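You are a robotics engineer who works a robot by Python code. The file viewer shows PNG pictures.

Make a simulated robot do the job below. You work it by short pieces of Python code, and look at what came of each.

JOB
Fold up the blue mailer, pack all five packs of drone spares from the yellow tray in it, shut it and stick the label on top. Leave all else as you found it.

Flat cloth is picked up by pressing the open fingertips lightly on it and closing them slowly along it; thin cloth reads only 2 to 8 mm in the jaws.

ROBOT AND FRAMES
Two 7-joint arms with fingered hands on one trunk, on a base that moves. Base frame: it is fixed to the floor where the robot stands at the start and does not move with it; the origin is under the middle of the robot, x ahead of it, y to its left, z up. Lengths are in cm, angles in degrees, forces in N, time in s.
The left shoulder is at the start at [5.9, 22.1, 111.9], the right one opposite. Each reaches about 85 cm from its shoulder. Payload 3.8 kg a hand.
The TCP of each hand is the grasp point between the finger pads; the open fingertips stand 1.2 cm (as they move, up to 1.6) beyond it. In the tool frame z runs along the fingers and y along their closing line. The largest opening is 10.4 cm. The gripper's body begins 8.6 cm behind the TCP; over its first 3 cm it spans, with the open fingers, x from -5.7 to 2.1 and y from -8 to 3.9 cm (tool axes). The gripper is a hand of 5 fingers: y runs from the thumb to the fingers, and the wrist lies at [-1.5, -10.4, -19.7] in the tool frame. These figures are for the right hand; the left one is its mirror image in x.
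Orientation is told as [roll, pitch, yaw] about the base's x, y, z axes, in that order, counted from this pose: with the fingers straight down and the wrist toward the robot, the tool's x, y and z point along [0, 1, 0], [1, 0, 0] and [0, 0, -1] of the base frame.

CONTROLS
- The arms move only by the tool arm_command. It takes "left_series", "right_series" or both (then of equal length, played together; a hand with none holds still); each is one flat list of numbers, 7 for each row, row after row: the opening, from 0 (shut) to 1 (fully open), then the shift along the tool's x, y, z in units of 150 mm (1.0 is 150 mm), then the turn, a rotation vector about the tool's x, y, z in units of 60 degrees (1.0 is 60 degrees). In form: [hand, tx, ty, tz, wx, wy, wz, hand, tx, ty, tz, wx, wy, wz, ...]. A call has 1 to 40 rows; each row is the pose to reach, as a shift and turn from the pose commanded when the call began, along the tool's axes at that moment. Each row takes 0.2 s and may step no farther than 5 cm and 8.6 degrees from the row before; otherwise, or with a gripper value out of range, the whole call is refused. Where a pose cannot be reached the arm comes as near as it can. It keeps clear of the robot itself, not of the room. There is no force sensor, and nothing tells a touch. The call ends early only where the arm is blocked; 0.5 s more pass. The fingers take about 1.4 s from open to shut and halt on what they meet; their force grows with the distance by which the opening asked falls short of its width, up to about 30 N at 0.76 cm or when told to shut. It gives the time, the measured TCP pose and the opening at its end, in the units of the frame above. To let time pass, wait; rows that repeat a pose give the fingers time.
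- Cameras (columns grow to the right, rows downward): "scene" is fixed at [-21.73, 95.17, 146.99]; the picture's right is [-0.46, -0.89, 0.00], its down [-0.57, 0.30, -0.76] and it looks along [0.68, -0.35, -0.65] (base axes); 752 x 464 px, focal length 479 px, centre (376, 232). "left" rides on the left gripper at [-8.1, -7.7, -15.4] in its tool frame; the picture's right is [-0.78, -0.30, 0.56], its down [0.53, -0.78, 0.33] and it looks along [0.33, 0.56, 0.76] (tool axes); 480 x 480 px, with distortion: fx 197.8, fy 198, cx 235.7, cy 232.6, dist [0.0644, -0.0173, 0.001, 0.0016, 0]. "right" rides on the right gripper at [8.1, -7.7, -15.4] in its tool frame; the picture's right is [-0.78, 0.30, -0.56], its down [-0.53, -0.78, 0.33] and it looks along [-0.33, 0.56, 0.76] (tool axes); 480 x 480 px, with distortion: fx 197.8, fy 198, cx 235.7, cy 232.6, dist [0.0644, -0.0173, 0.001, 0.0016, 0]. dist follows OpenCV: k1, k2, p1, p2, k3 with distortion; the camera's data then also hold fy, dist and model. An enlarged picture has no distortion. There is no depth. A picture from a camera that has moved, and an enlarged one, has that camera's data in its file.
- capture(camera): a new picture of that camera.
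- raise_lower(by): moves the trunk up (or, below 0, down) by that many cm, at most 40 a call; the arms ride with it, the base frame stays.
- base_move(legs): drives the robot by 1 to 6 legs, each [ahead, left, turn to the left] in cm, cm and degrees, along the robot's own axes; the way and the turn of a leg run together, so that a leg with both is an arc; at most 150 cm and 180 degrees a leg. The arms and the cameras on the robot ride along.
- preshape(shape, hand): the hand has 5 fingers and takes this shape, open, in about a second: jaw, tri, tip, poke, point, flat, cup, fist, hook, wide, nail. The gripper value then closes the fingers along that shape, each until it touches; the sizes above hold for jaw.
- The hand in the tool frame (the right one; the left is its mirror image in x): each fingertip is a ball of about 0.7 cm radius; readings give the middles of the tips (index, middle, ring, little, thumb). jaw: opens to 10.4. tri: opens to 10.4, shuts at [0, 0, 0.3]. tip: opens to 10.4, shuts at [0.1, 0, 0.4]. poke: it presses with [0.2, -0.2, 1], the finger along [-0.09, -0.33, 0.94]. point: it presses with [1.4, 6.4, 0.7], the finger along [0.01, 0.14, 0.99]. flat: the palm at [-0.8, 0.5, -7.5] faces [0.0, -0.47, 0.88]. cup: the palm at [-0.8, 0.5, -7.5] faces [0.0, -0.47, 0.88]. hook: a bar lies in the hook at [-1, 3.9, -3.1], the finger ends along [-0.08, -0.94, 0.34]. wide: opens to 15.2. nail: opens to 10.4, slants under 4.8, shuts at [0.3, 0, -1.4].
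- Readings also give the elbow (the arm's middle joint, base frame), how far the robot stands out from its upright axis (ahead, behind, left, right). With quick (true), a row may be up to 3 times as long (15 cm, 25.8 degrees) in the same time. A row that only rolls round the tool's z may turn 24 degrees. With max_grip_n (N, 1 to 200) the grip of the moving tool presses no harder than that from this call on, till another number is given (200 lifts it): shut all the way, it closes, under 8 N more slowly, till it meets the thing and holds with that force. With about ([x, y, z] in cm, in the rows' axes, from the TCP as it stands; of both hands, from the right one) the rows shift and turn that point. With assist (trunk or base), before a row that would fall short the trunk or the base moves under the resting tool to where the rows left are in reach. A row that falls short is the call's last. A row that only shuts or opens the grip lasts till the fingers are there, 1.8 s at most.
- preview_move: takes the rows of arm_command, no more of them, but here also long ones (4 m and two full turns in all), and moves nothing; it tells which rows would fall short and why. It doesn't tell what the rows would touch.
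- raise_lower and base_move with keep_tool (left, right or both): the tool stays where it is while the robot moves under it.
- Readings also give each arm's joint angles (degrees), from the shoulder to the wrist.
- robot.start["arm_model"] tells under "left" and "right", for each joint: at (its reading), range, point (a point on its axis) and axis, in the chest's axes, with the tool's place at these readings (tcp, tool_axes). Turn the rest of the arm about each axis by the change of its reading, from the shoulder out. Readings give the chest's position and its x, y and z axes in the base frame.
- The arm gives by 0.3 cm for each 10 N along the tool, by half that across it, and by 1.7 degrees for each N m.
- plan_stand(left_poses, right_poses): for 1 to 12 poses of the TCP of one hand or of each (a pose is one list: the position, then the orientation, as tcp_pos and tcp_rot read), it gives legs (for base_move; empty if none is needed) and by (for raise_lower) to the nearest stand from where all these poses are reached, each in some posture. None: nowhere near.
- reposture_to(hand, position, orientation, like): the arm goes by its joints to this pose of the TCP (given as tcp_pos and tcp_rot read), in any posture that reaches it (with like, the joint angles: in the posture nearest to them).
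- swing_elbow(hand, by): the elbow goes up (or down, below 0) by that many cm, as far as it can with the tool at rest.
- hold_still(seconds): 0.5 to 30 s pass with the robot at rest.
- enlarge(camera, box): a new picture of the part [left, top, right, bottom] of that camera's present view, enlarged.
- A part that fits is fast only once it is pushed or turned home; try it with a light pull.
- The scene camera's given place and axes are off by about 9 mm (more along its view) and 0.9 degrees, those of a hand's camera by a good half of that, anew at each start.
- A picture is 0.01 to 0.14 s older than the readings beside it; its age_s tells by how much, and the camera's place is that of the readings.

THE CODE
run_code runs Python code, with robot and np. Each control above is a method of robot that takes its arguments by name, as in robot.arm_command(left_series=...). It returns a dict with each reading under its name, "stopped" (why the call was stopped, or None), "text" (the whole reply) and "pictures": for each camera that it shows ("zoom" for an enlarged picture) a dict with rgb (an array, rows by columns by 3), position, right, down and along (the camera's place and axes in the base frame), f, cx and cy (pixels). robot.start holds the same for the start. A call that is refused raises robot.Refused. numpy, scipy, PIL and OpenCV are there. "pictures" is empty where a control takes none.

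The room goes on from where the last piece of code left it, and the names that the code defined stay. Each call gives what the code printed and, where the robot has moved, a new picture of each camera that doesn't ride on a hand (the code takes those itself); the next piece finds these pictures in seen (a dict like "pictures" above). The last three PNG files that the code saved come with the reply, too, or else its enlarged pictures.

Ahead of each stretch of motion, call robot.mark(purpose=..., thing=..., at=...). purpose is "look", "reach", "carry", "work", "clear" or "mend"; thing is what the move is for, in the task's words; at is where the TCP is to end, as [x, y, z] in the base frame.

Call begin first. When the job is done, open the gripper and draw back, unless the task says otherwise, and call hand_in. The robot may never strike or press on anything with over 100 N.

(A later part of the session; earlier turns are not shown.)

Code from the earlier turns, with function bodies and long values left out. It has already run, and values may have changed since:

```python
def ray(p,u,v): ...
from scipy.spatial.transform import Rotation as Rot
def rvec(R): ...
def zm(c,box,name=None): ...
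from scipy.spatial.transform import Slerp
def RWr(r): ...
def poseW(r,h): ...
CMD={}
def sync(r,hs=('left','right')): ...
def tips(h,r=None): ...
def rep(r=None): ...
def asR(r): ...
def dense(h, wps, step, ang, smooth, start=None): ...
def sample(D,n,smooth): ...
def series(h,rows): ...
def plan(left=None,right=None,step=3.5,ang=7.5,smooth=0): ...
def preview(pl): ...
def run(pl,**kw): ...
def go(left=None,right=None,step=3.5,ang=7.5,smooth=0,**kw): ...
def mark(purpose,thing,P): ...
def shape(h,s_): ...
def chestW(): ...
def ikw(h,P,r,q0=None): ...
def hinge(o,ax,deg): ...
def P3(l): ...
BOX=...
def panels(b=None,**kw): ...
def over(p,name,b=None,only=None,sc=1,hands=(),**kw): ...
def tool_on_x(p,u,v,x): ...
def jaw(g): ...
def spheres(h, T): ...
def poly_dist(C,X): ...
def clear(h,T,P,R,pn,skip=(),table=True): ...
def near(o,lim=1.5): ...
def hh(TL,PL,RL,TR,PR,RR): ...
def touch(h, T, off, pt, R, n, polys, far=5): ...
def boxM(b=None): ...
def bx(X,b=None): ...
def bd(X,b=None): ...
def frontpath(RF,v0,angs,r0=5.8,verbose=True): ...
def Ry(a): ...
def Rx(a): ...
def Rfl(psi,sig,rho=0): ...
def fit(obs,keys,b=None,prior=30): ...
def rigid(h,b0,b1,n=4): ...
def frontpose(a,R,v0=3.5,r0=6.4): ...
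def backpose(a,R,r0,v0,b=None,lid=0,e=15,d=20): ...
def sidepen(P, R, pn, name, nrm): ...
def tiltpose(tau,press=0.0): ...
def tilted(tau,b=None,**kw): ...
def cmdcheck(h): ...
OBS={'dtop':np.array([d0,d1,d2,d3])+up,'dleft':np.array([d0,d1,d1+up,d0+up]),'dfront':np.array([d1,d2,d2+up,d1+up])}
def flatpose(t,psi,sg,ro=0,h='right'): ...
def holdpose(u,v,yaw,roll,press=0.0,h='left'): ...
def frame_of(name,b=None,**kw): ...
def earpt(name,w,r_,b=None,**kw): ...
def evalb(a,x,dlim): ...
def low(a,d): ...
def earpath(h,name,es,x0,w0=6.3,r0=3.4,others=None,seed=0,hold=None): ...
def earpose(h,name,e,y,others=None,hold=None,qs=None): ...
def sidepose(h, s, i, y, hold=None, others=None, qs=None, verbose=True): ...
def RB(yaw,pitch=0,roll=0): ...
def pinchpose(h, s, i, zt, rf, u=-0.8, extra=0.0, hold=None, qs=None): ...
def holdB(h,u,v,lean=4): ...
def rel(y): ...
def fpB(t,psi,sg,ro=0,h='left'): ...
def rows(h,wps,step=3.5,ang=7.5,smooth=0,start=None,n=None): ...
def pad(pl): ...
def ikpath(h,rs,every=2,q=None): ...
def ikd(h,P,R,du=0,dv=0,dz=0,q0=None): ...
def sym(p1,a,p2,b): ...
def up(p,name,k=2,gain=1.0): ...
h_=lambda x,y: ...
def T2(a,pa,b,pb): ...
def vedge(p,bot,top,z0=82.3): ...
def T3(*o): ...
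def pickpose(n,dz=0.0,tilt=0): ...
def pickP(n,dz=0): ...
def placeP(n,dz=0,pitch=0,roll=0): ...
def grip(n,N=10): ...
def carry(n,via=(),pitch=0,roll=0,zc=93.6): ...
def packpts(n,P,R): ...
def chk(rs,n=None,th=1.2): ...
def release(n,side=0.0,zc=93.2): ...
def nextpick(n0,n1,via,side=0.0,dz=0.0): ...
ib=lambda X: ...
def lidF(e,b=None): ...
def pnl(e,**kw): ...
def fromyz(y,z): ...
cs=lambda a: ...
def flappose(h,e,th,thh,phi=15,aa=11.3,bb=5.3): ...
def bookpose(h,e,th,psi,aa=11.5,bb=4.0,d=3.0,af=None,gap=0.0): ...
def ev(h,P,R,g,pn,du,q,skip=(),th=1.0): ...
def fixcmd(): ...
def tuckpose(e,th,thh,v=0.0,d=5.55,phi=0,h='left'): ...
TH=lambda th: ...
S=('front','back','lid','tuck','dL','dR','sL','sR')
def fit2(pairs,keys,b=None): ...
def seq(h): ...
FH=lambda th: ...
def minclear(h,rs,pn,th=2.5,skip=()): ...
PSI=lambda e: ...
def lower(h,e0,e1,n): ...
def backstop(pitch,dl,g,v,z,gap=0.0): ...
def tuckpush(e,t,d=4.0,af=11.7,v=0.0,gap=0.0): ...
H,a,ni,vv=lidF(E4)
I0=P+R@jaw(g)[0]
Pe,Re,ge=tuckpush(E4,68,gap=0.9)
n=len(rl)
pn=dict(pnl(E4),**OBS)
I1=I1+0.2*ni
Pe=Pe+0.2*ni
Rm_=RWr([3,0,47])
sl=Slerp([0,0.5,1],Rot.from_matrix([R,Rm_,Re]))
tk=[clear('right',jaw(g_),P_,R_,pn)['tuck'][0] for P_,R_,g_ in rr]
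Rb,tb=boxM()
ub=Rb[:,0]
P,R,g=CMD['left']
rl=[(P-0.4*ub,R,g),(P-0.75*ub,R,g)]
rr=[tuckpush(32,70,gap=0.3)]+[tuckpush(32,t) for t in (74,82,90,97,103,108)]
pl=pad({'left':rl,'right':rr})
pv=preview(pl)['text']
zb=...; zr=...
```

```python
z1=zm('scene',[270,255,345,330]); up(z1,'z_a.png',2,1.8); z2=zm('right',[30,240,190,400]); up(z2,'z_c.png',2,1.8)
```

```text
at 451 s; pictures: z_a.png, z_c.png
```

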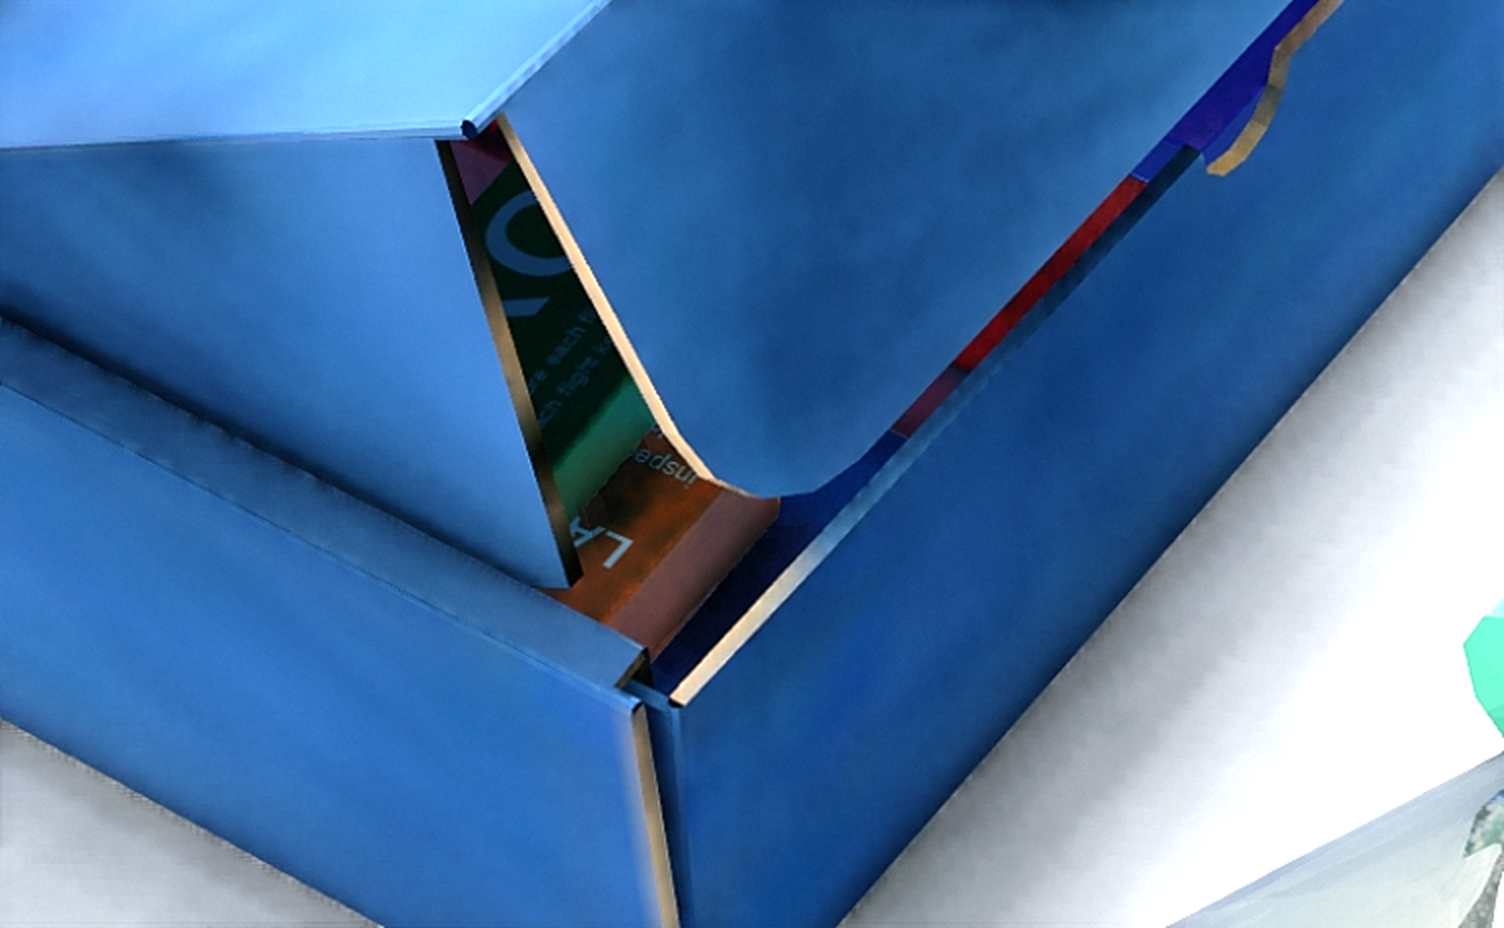

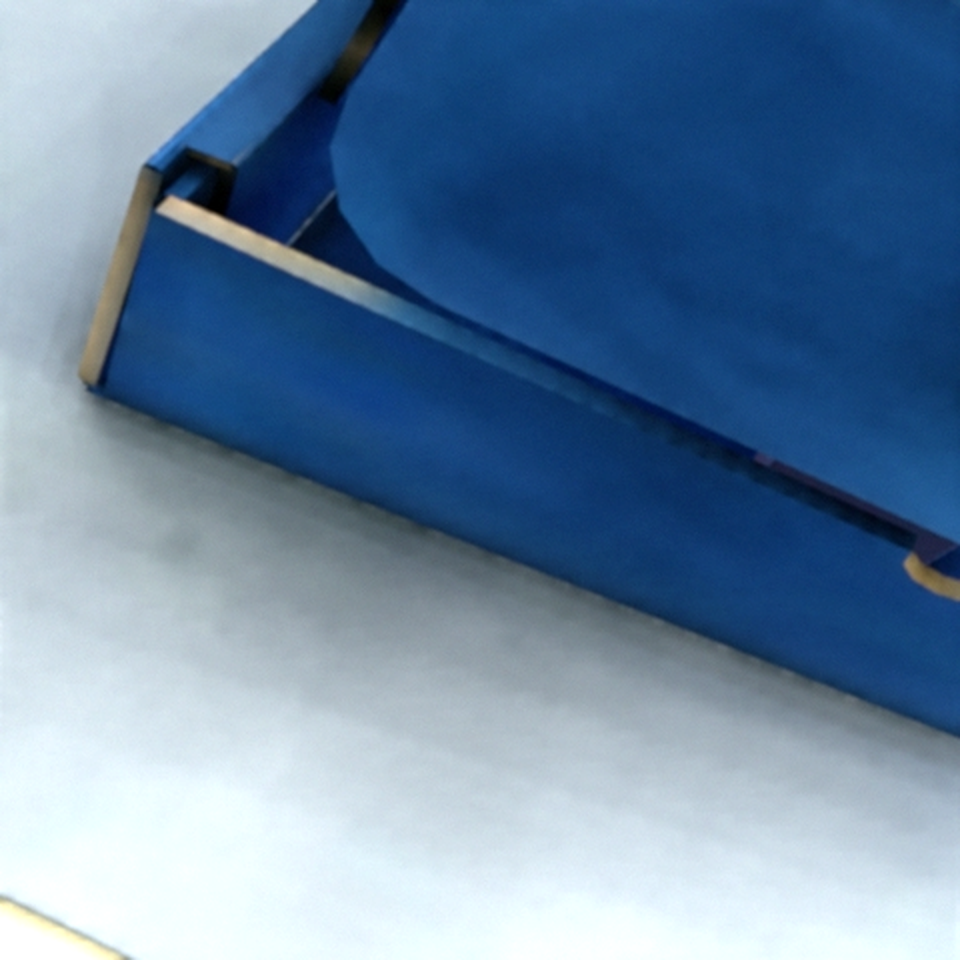

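```python
f_=fit2([(z1,[('front',2,677,700),('lid',2,470,127),('dL',4,575,580)]),(z2,[('front',2,165,205),('base',3,92,388)]),(zb,[('front',1,1183,183),('base',3,741,831),('base',2,335,612)]),(zr,[('front',1,745,840)])],['u','v','yaw','front','lid'],dict(BOX,tuck=97))
BOX.update(f_); E5=180-BOX['back']-BOX['lid']; Rb,tb=boxM()
def vline(obs):
    A=[];b=[]
    for p,x,y in obs:
        d=ray(p,x/2,y/2); d=d[1] if isinstance(d,tuple) else d; d=(d@Rb)[[0,2]]; c=((p['position']-tb)@Rb)[[0,2]]; nrm=np.array([-d[1],d[0]])/np.linalg.norm(d); A.append(nrm); b.append(nrm@c)
    A=np.array(A);b=np.array(b); x=np.linalg.lstsq(A,b,rcond=None)[0]; return x.round(2),(A@x-b).round(2),A.round(2)
print('tuck edge',vline([(z1,880,440),(z1,1290,30),(z2,440,305),(z2,930,525)])); print('wall inner top',vline([(z1,668,693),(z1,1185,145),(z2,172,198),(z2,755,466)]))
H,a,ni,vv=lidF(E5); print(E5,ib(H),ib(H+16.2*a)); print('tips',ib(tips('right')).round(2),ib(tips('left')).round(2))
for t in (92,97,102): c,s=cs(t); X=H+16.2*a+7.3*(c*a+s*ni); print(t,ib(X).round(2),np.linalg.norm(X-H).round(2)); over(z1,'z_%d.png'%t,only=('front','lid','tuck','dL'),sc=2,tuck=t) if t==97 else None
```

```text
{'u': 4.09, 'v': 1.06, 'yaw': 8.53, 'front': 86.06, 'lid': 59.6} res [0.08 0.12 0.16 0.22 0.13 0.15 0.2  0.12 0.12]
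tuck edge (array([-7.25,  5.52]), array([-0.13,  0.14,  0.  , -0.01]), array([[0.85, 0.52],
       [0.86, 0.52],
       [0.9 , 0.44],
       [0.9 , 0.44]]))
wall inner top (array([-7.84,  6.23]), array([-0.02,  0.03, -0.05,  0.05]), array([[0.86, 0.52],
       [0.86, 0.52],
       [0.9 , 0.44],
       [0.9 , 0.43]]))
28.79 [ 8.03 -0.    7.75] [-6.17  0.   15.55]
tips [[-2.3   0.79 14.73]
 [-1.89 -0.94 14.95]
 [-2.38 -2.59 15.04]
 [-2.59 -3.91 16.2 ]
 [-8.3   0.17 12.71]] [[ 8.64 -3.24  5.69]
 [10.4  -3.21  5.6 ]
 [11.88 -3.04  6.02]
 [13.55 -2.62  7.16]
 [ 9.17  3.49  2.65]]
92 [-9.46  0.    9.03] 17.53
97 [-8.88  0.    8.77] 16.94
102 [-8.27 -0.    8.56] 16.33
at 451 s; pictures: z_97.png
```

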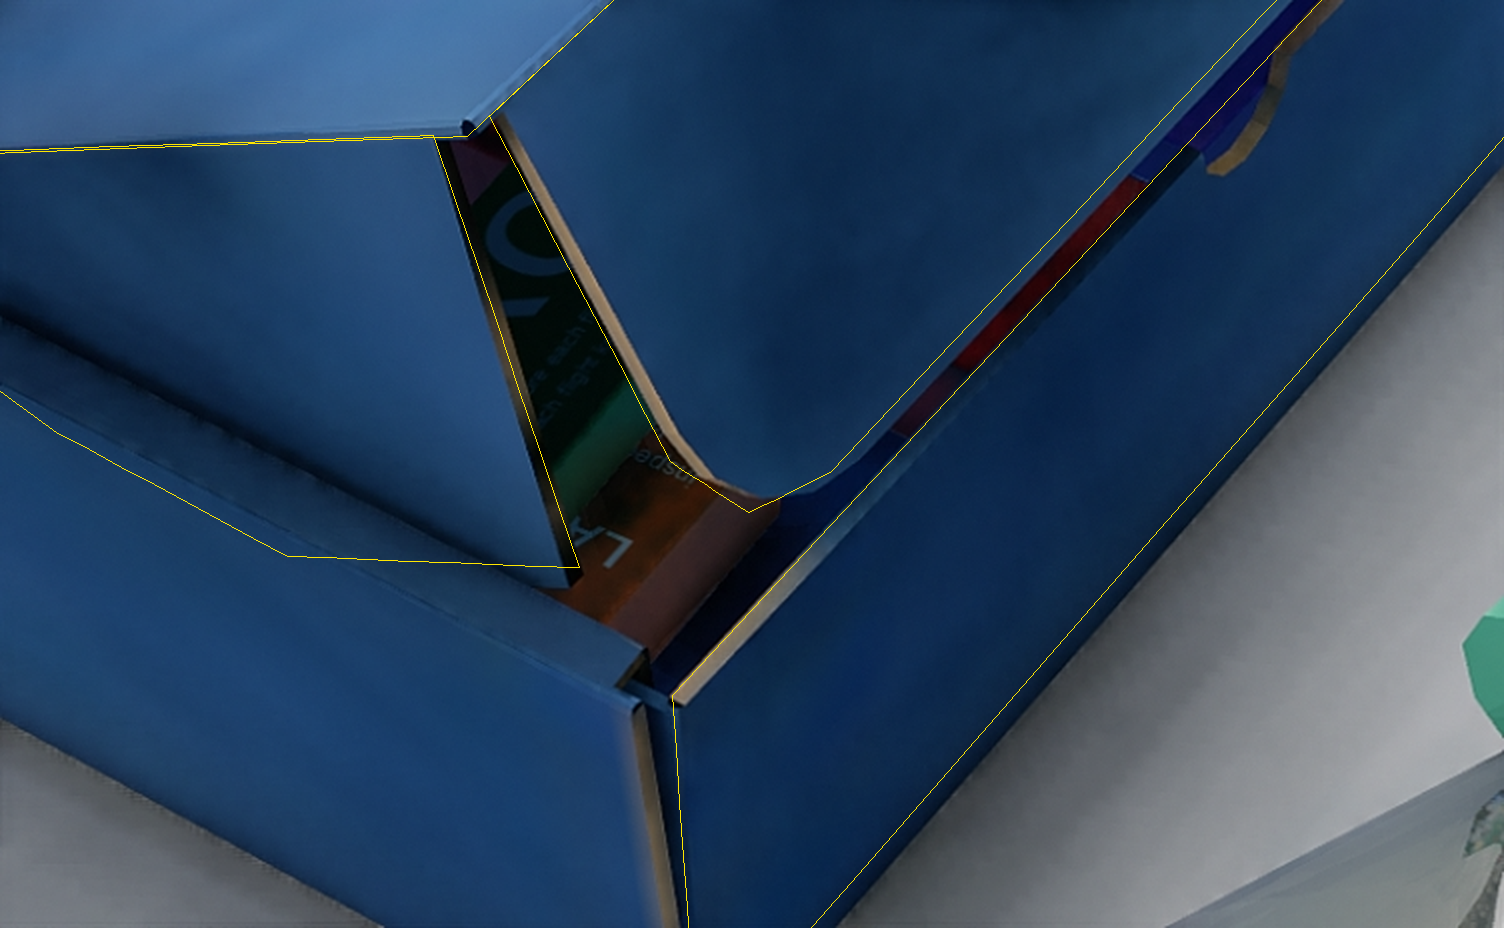

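```python
P,R,g=CMD['right']; T0=P+R@jaw(g)[4]; I0=P+R@(jaw(g)[0]+jaw(g)[1])/2
c,s=cs(101); nin=-(s*a-c*ni)
def fromTI(T,I):
    I=I-vv*((I-T)@vv); L=np.linalg.norm(I-T); g=(L-1.5)/10.35; y=(I-T)/L; z=np.cross(vv,y); z=z if z[2]<0 else -z; R=fromyz(y,z)@Rx(-np.degrees(0.1/L)); return T-R@jaw(g)[4],R,g
T1=T0+0.8*nin+[0,0,0.1]; I1=I0+0.8*nin*0+0.1*ni
P1_,R1_,g1=fromTI(T1,I1); print(P1_-P,g,g1)
r=run({'right':rows('right',[(P1_,R1_,g1)],n=3)}); rep(r); print('tips',ib(tips('right')).round(2))
z1=zm('scene',[270,255,345,330]); over(z1,'z_a.png',only=('front','lid','tuck','dL'),sc=2,tuck=105); z2=zm('right',[30,240,190,400]); up(z2,'z_c.png',2,1.8)
```

```text
[ 0.35  0.03 -0.12] 0.46820326821223496 0.39870994576011176
left [13.16  2.61 86.68] [  0.  -25.1 -80.7] err [0.1  0.07 0.18] 0.4 w 5.71 jaw q [ 46  23 -40  67  98 -62 -72] elb [-19.  31. 102.]
right [-0.63  0.36 96.3 ] [  0.3 -22.2   8.9] err [-0.34 -0.07  0.27] 0.6 w 4.53 jaw q [ 50  33 -74 133  -3 -90  72] elb [-20. -36. 103.]
t 452.5 stopped None
tips [[-2.14  0.63 14.69]
 [-1.83 -1.08 14.93]
 [-2.43 -2.79 15.01]
 [-2.68 -4.23 16.2 ]
 [-7.47  0.   12.62]]
at 452 s; pictures: scene, z_a.png, z_c.png
```

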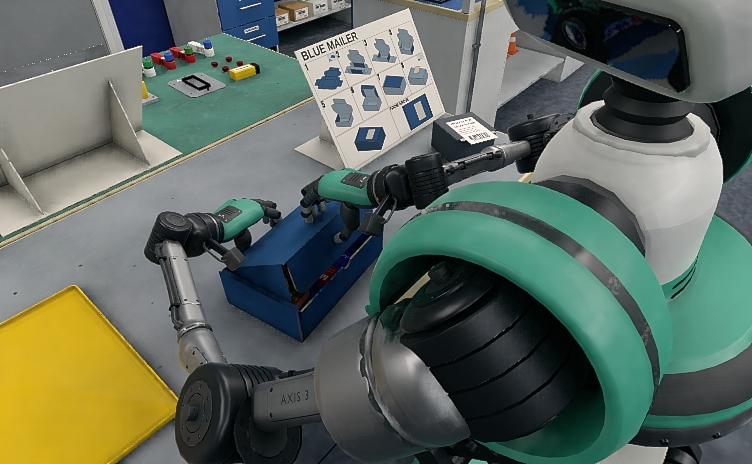

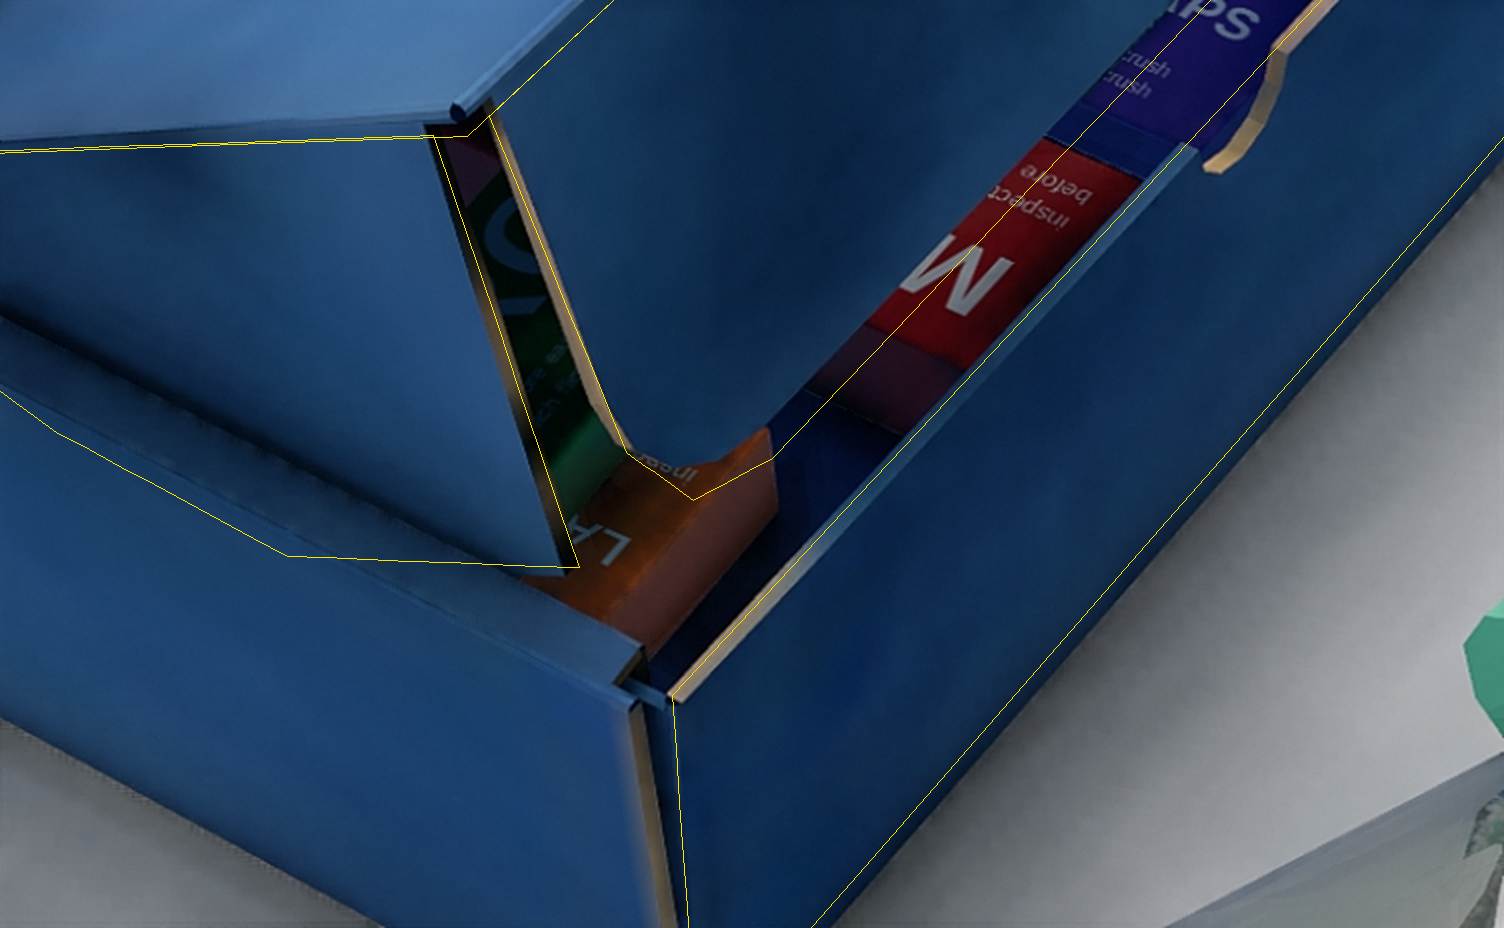

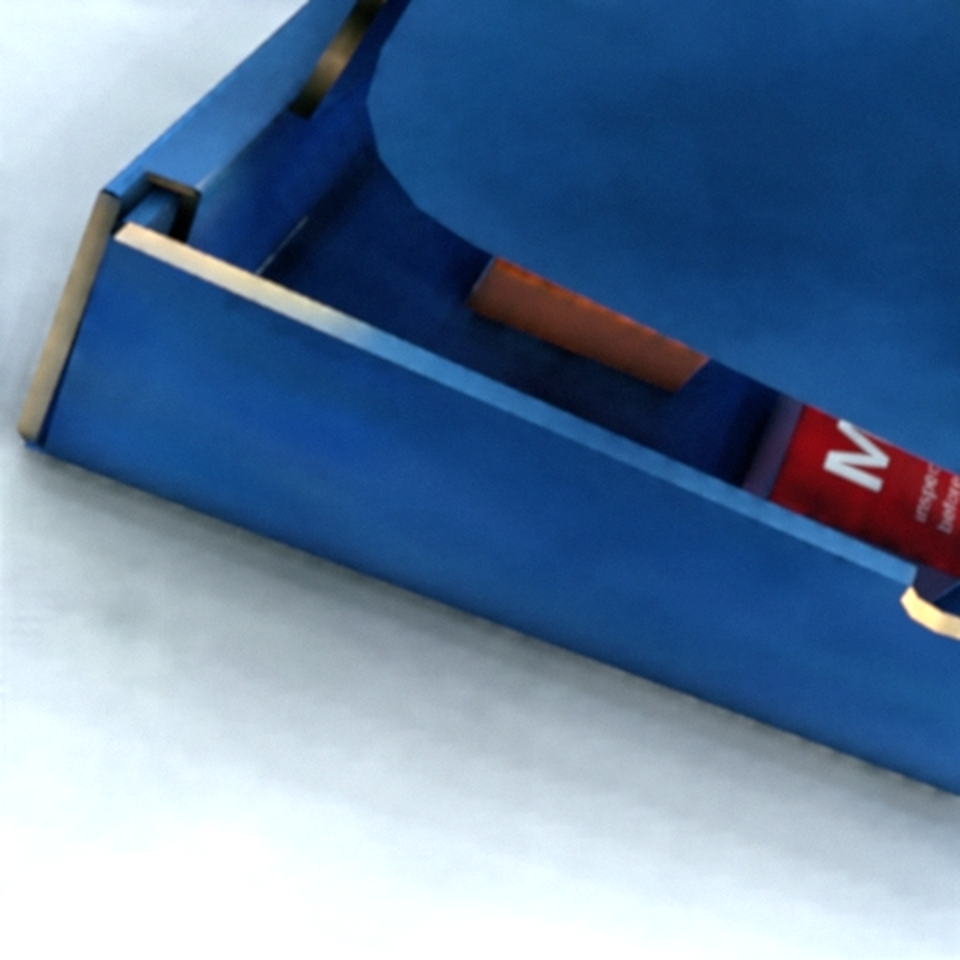

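```python
P,R,g=CMD['right']; T0=P+R@jaw(g)[4]; I0=P+R@(jaw(g)[0]+jaw(g)[1])/2
def about(X,deg): return H+Rot.from_rotvec(-vv*np.radians(deg)).apply(X-H)
print(ib(about(T0,12.5)),ib(about(I0,12.5)))
rr=[fromTI(about(T0-0.2*nin*k,12.5*k),about(I0,12.5*k)) for k in (0.25,0.5,0.75,1.0)]
T2_=about(T0-0.2*nin,12.5); I2=about(I0,12.5); a2=lidF(17)[1]
rr+=[fromTI(T2_+bd([-1.4*k,0,0.25*k]),I2+a2*0.35*k) for k in (1,2,3)]
pv=preview({'right':rr})['text']; print(pv[:60],[near(clear('right',jaw(g_),P_,R_,{'front':panels()['front']}),3) for P_,R_,g_ in rr])
if 'every row' in pv:
    mark('work','lid of the mailer',rr[-1][0]); r=run({'right':rr}); rep(r); print('tips',ib(tips('right')).round(2))
    zb=zm('scene',[210,190,400,360]); over(zb,'z_b.png',only=S,sc=2,tuck=97,lid=180-17-BOX['back']); zr=zm('right',[0,120,360,480]); up(zr,'z_c.png',2,1.5)
```

```text
[-7.66  0.03  9.15] [-2.94 -0.22 12.24]
7 rows: every row is in reach
right fingertips at the last pose, as now bent (base frame): [[35.7, 73.9, 94.3], [36.9, 72.6, 94.5], [37.3, 70.9, 94.6], [37.8, 69.6, 95.8], [31.4, 70.6, 92.5]]
every row is in reach
right fingertips at the last pose, as  [{}, {'front': (2.5, 'th')}, {'front': (1.6, 'th')}, {'front': (0.8, 'th')}, {'front': (0.8, 'th')}, {'front': (1.8, 'th')}, {}]
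left [13.22  2.63 86.64] [ -0.1 -25.1 -80.7] err [0.16 0.09 0.14] 0.4 w 5.71 jaw q [ 46  23 -40  67  98 -62 -72] elb [-19.  32. 102.]
right [-3.88 -0.09 93.95] [  0.4 -18.8   8.4] err [-0.02  0.01  0.23] 0.4 w 6.83 jaw q [ 46  34 -76 136  -4 -93  73] elb [-21. -36. 102.]
t 454.4 stopped None
tips [[ -3.94   0.57  12.75]
 [ -4.01  -1.12  12.79]
 [ -3.95  -2.75  13.13]
 [ -4.45  -4.21  14.24]
 [-12.     0.02  10.09]]
at 454 s; pictures: scene, z_b.png, z_c.png
```

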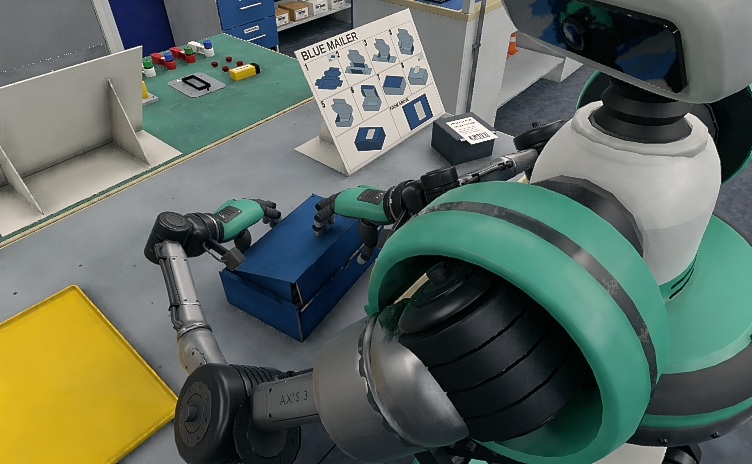

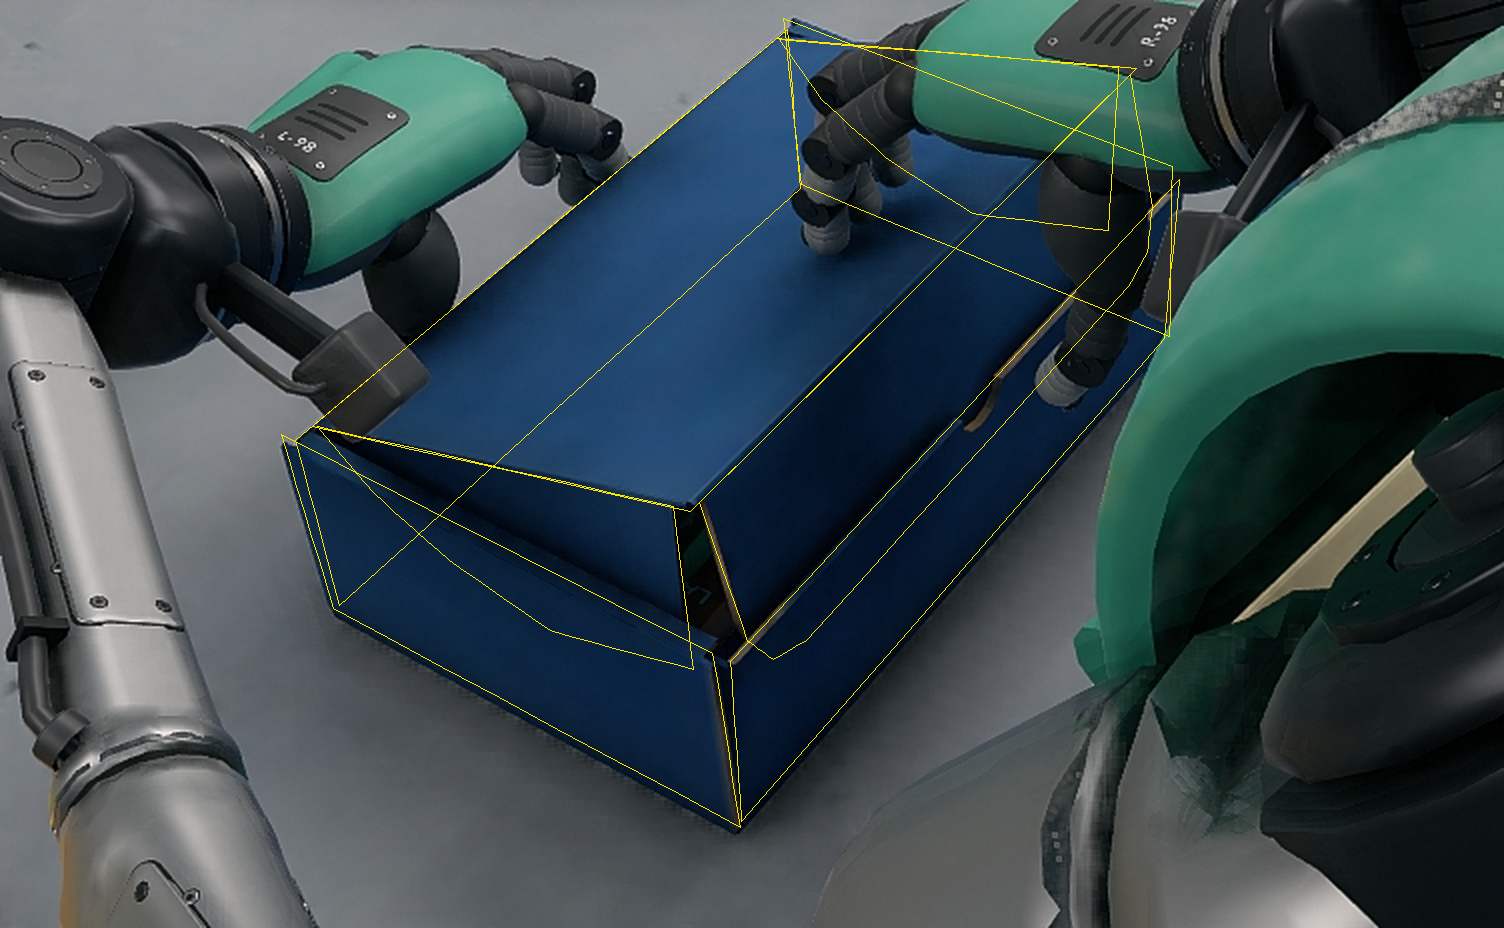

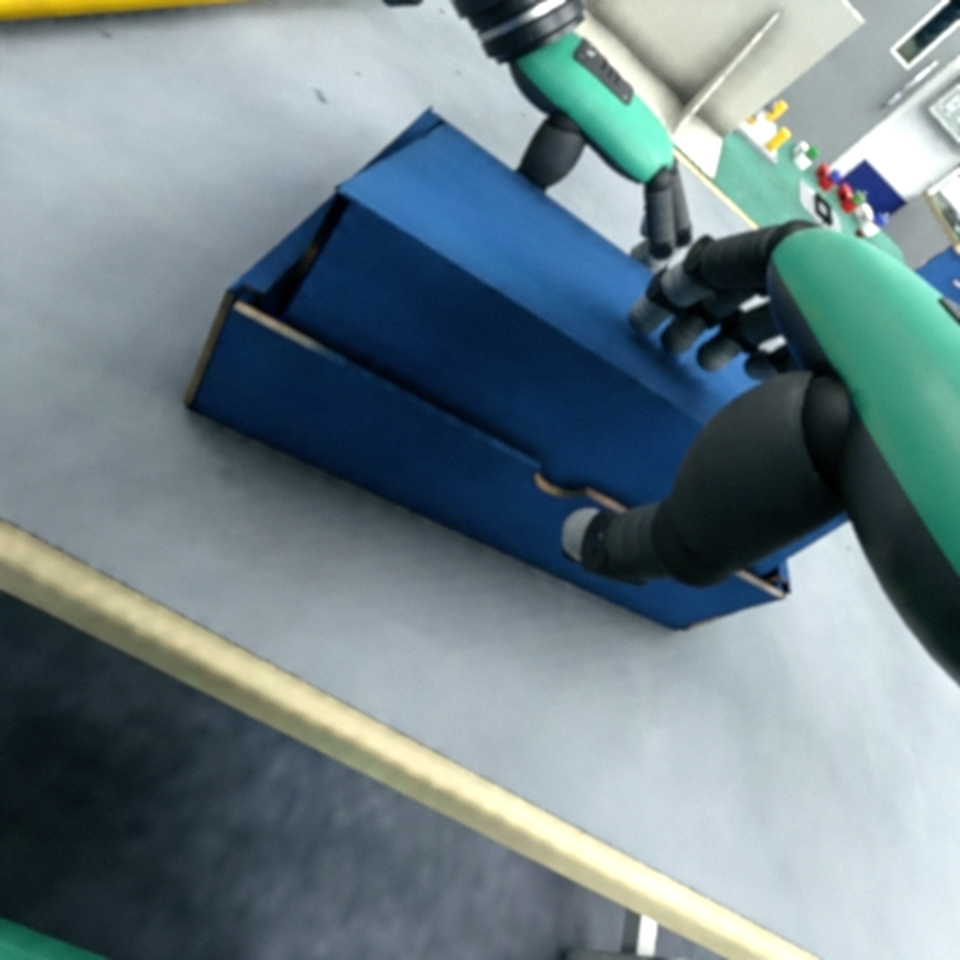

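```python
P,R,g=CMD['right']; Im=(jaw(g)[0]+jaw(g)[1])/2
rr=[(bx([u_,-0.25,z_])-R@Im,R,g) for u_,z_ in ((-4.6,11.5),(-5.2,10.4),(-5.7,9.4),(-6.0,8.7),(-6.1,8.25),(-6.1,8.1))]
pv=preview({'right':rr})['text']; print(pv[:60],[near(clear('right',jaw(g_),P_,R_,{'front':panels()['front']}),3) for P_,R_,g_ in rr])
if 'every row' in pv:
    mark('work','lid of the mailer',rr[-1][0]); r=run({'right':rr}); rep(r); print('tips',ib(tips('right')).round(2),r['right_fingertips'])
    BOX.update(tuck=90,lid=180-BOX['back'])
    zb=zm('scene',[210,190,400,360]); up(zb,'z_b.png',2,1.5); zr=zm('right',[0,120,360,480]); up(zr,'z_c.png',2,1.5); zl=zm('left',[80,60,440,420]); up(zl,'z_a.png',2,1.5)
```

```text
6 rows: every row is in reach
right fingertips at the last pose, as now bent (base frame): [[35.1, 73.5, 90.4], [36.0, 72.1, 90.5], [36.9, 70.6, 90.8], [37.2, 69.2, 92.0], [28.6, 68.8, 87.7]]
every row is in reach
right fingertips at the last pose, as  [{}, {}, {'front': (2.7, 'f1')}, {'front': (2.2, 'f1')}, {'front': (1.9, 'f0')}, {'front': (1.9, 'f0')}]
left [13.21  2.63 86.64] [  0.  -25.1 -80.7] err [0.15 0.08 0.14] 0.4 w 5.67 jaw q [ 46  23 -40  67  98 -62 -72] elb [-19.  32. 102.]
right [-5.98 -0.32 89.41] [  0.3 -19.1   8.5] err [0.05 0.14 0.12] 0.5 w 6.89 jaw q [ 42  36 -82 135 -13 -90  77] elb [-23. -37. 101.]
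t 455.9 stopped None
tips [[ -6.05   0.67   8.23]
 [ -6.12  -1.02   8.28]
 [ -6.07  -2.65   8.61]
 [ -6.57  -4.11   9.72]
 [-14.1    0.11   5.53]] [[0.54, 4.22, 0.38], [-1.15, 4.17, 0.31], [-2.78, 4.33, 0.0], [-4.23, 4.22, -1.22], [-0.03, -4.27, 0.3]]
at 456 s; pictures: scene, z_b.png, z_c.png, z_a.png
```

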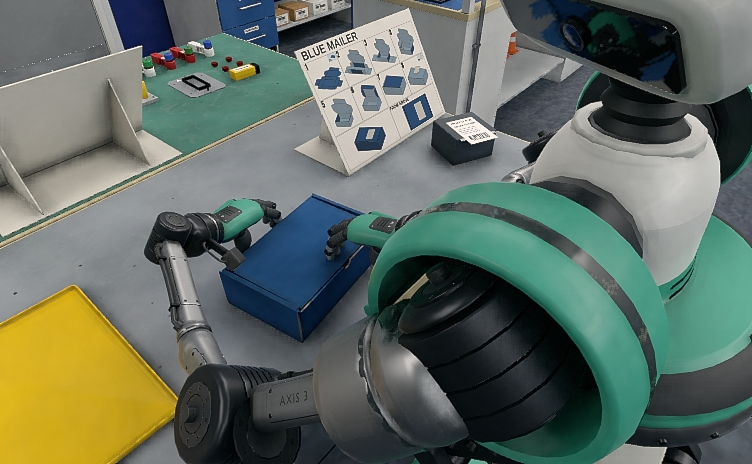

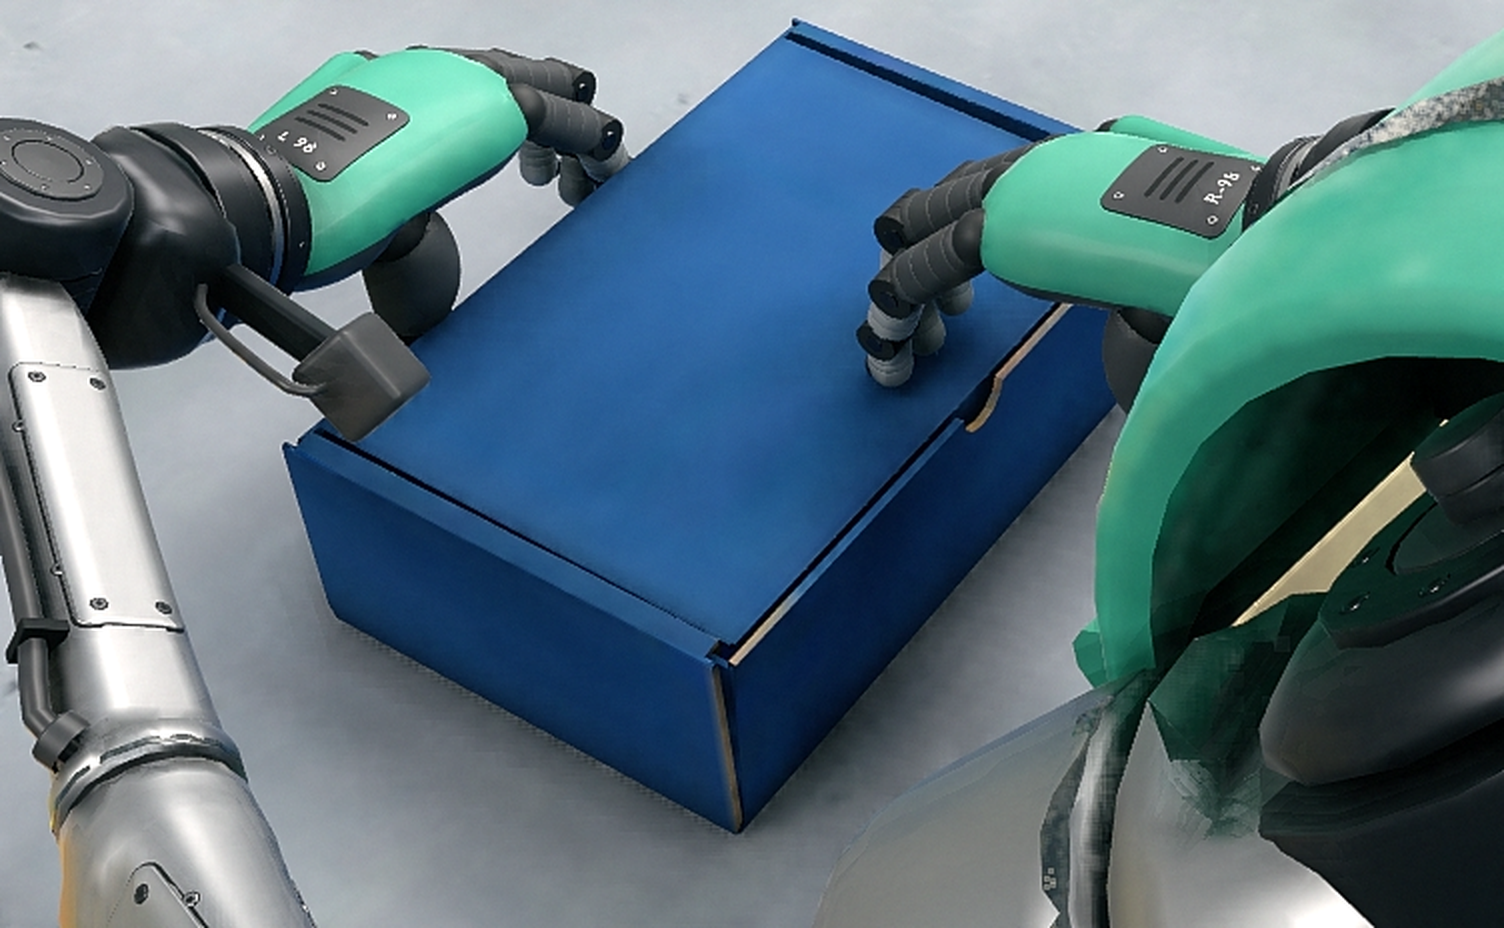

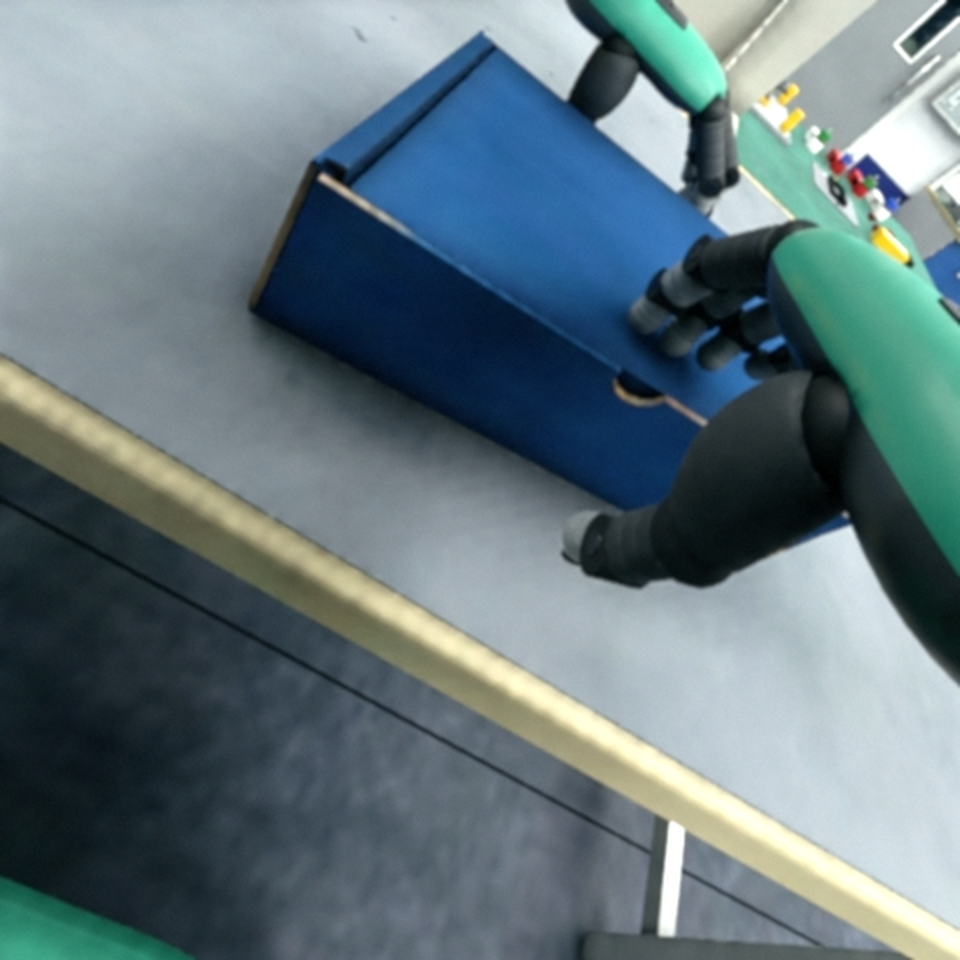

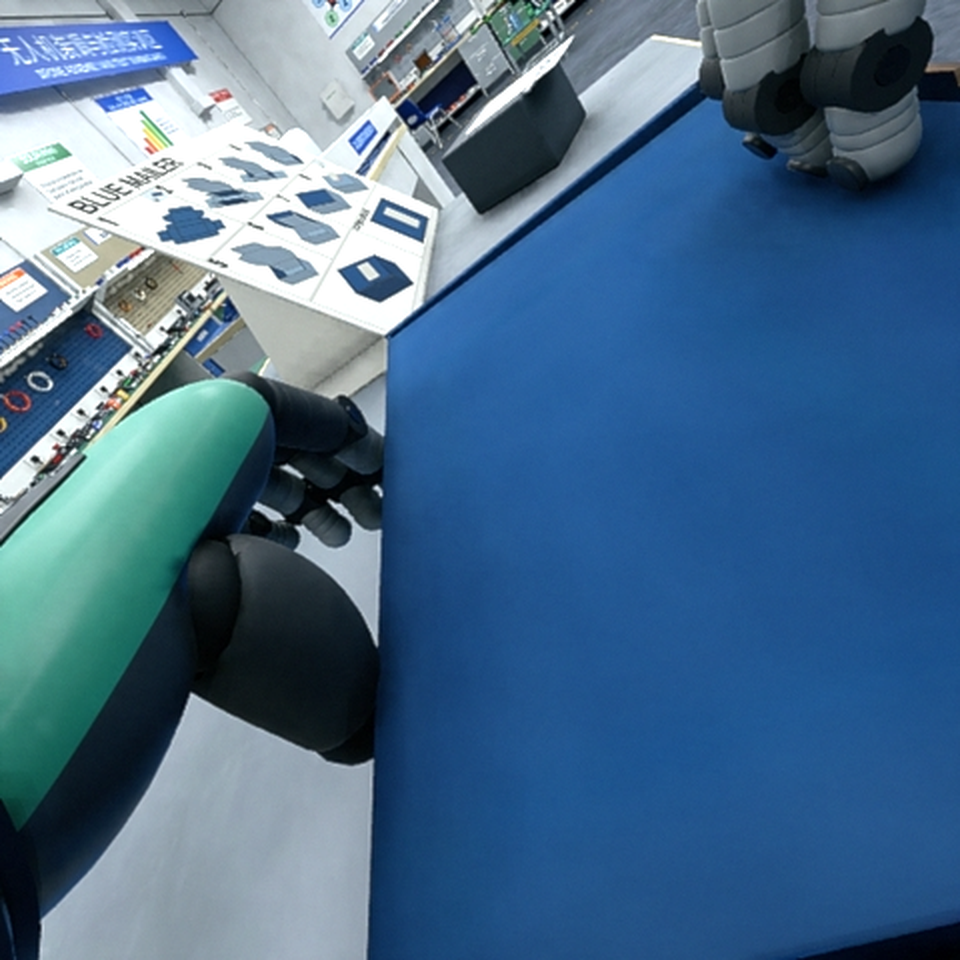

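```python
sL=zm('scene',[425,103,505,170]); up(sL,'z_a.png',2); sK=zm('scene',[345,85,445,160]); up(sK,'z_b.png',2); lL=zm('left',[195,65,265,135]); up(lL,'z_c.png',2); print(OBS)
```

```text
{'dtop': array([[ 13.72, -53.18,  89.48],
       [  3.97, -48.82,  89.48],
       [ -1.09, -59.09,  89.48],
       [  8.66, -63.44,  89.48]]), 'dleft': array([[ 13.72, -53.18,  82.03],
       [  3.97, -48.82,  82.03],
       [  3.97, -48.82,  89.48],
       [ 13.72, -53.18,  89.48]]), 'dfront': array([[  3.97, -48.82,  82.03],
       [ -1.09, -59.09,  82.03],
       [ -1.09, -59.09,  89.48],
       [  3.97, -48.82,  89.48]]), 'card': array([[ 21.16, -29.  ,  82.03],
       [ 21.11, -71.51,  82.03],
       [ 35.11, -71.51, 109.03],
       [ 35.16, -29.  , 109.03]])}
at 456 s; pictures: z_a.png, z_b.png, z_c.png
```

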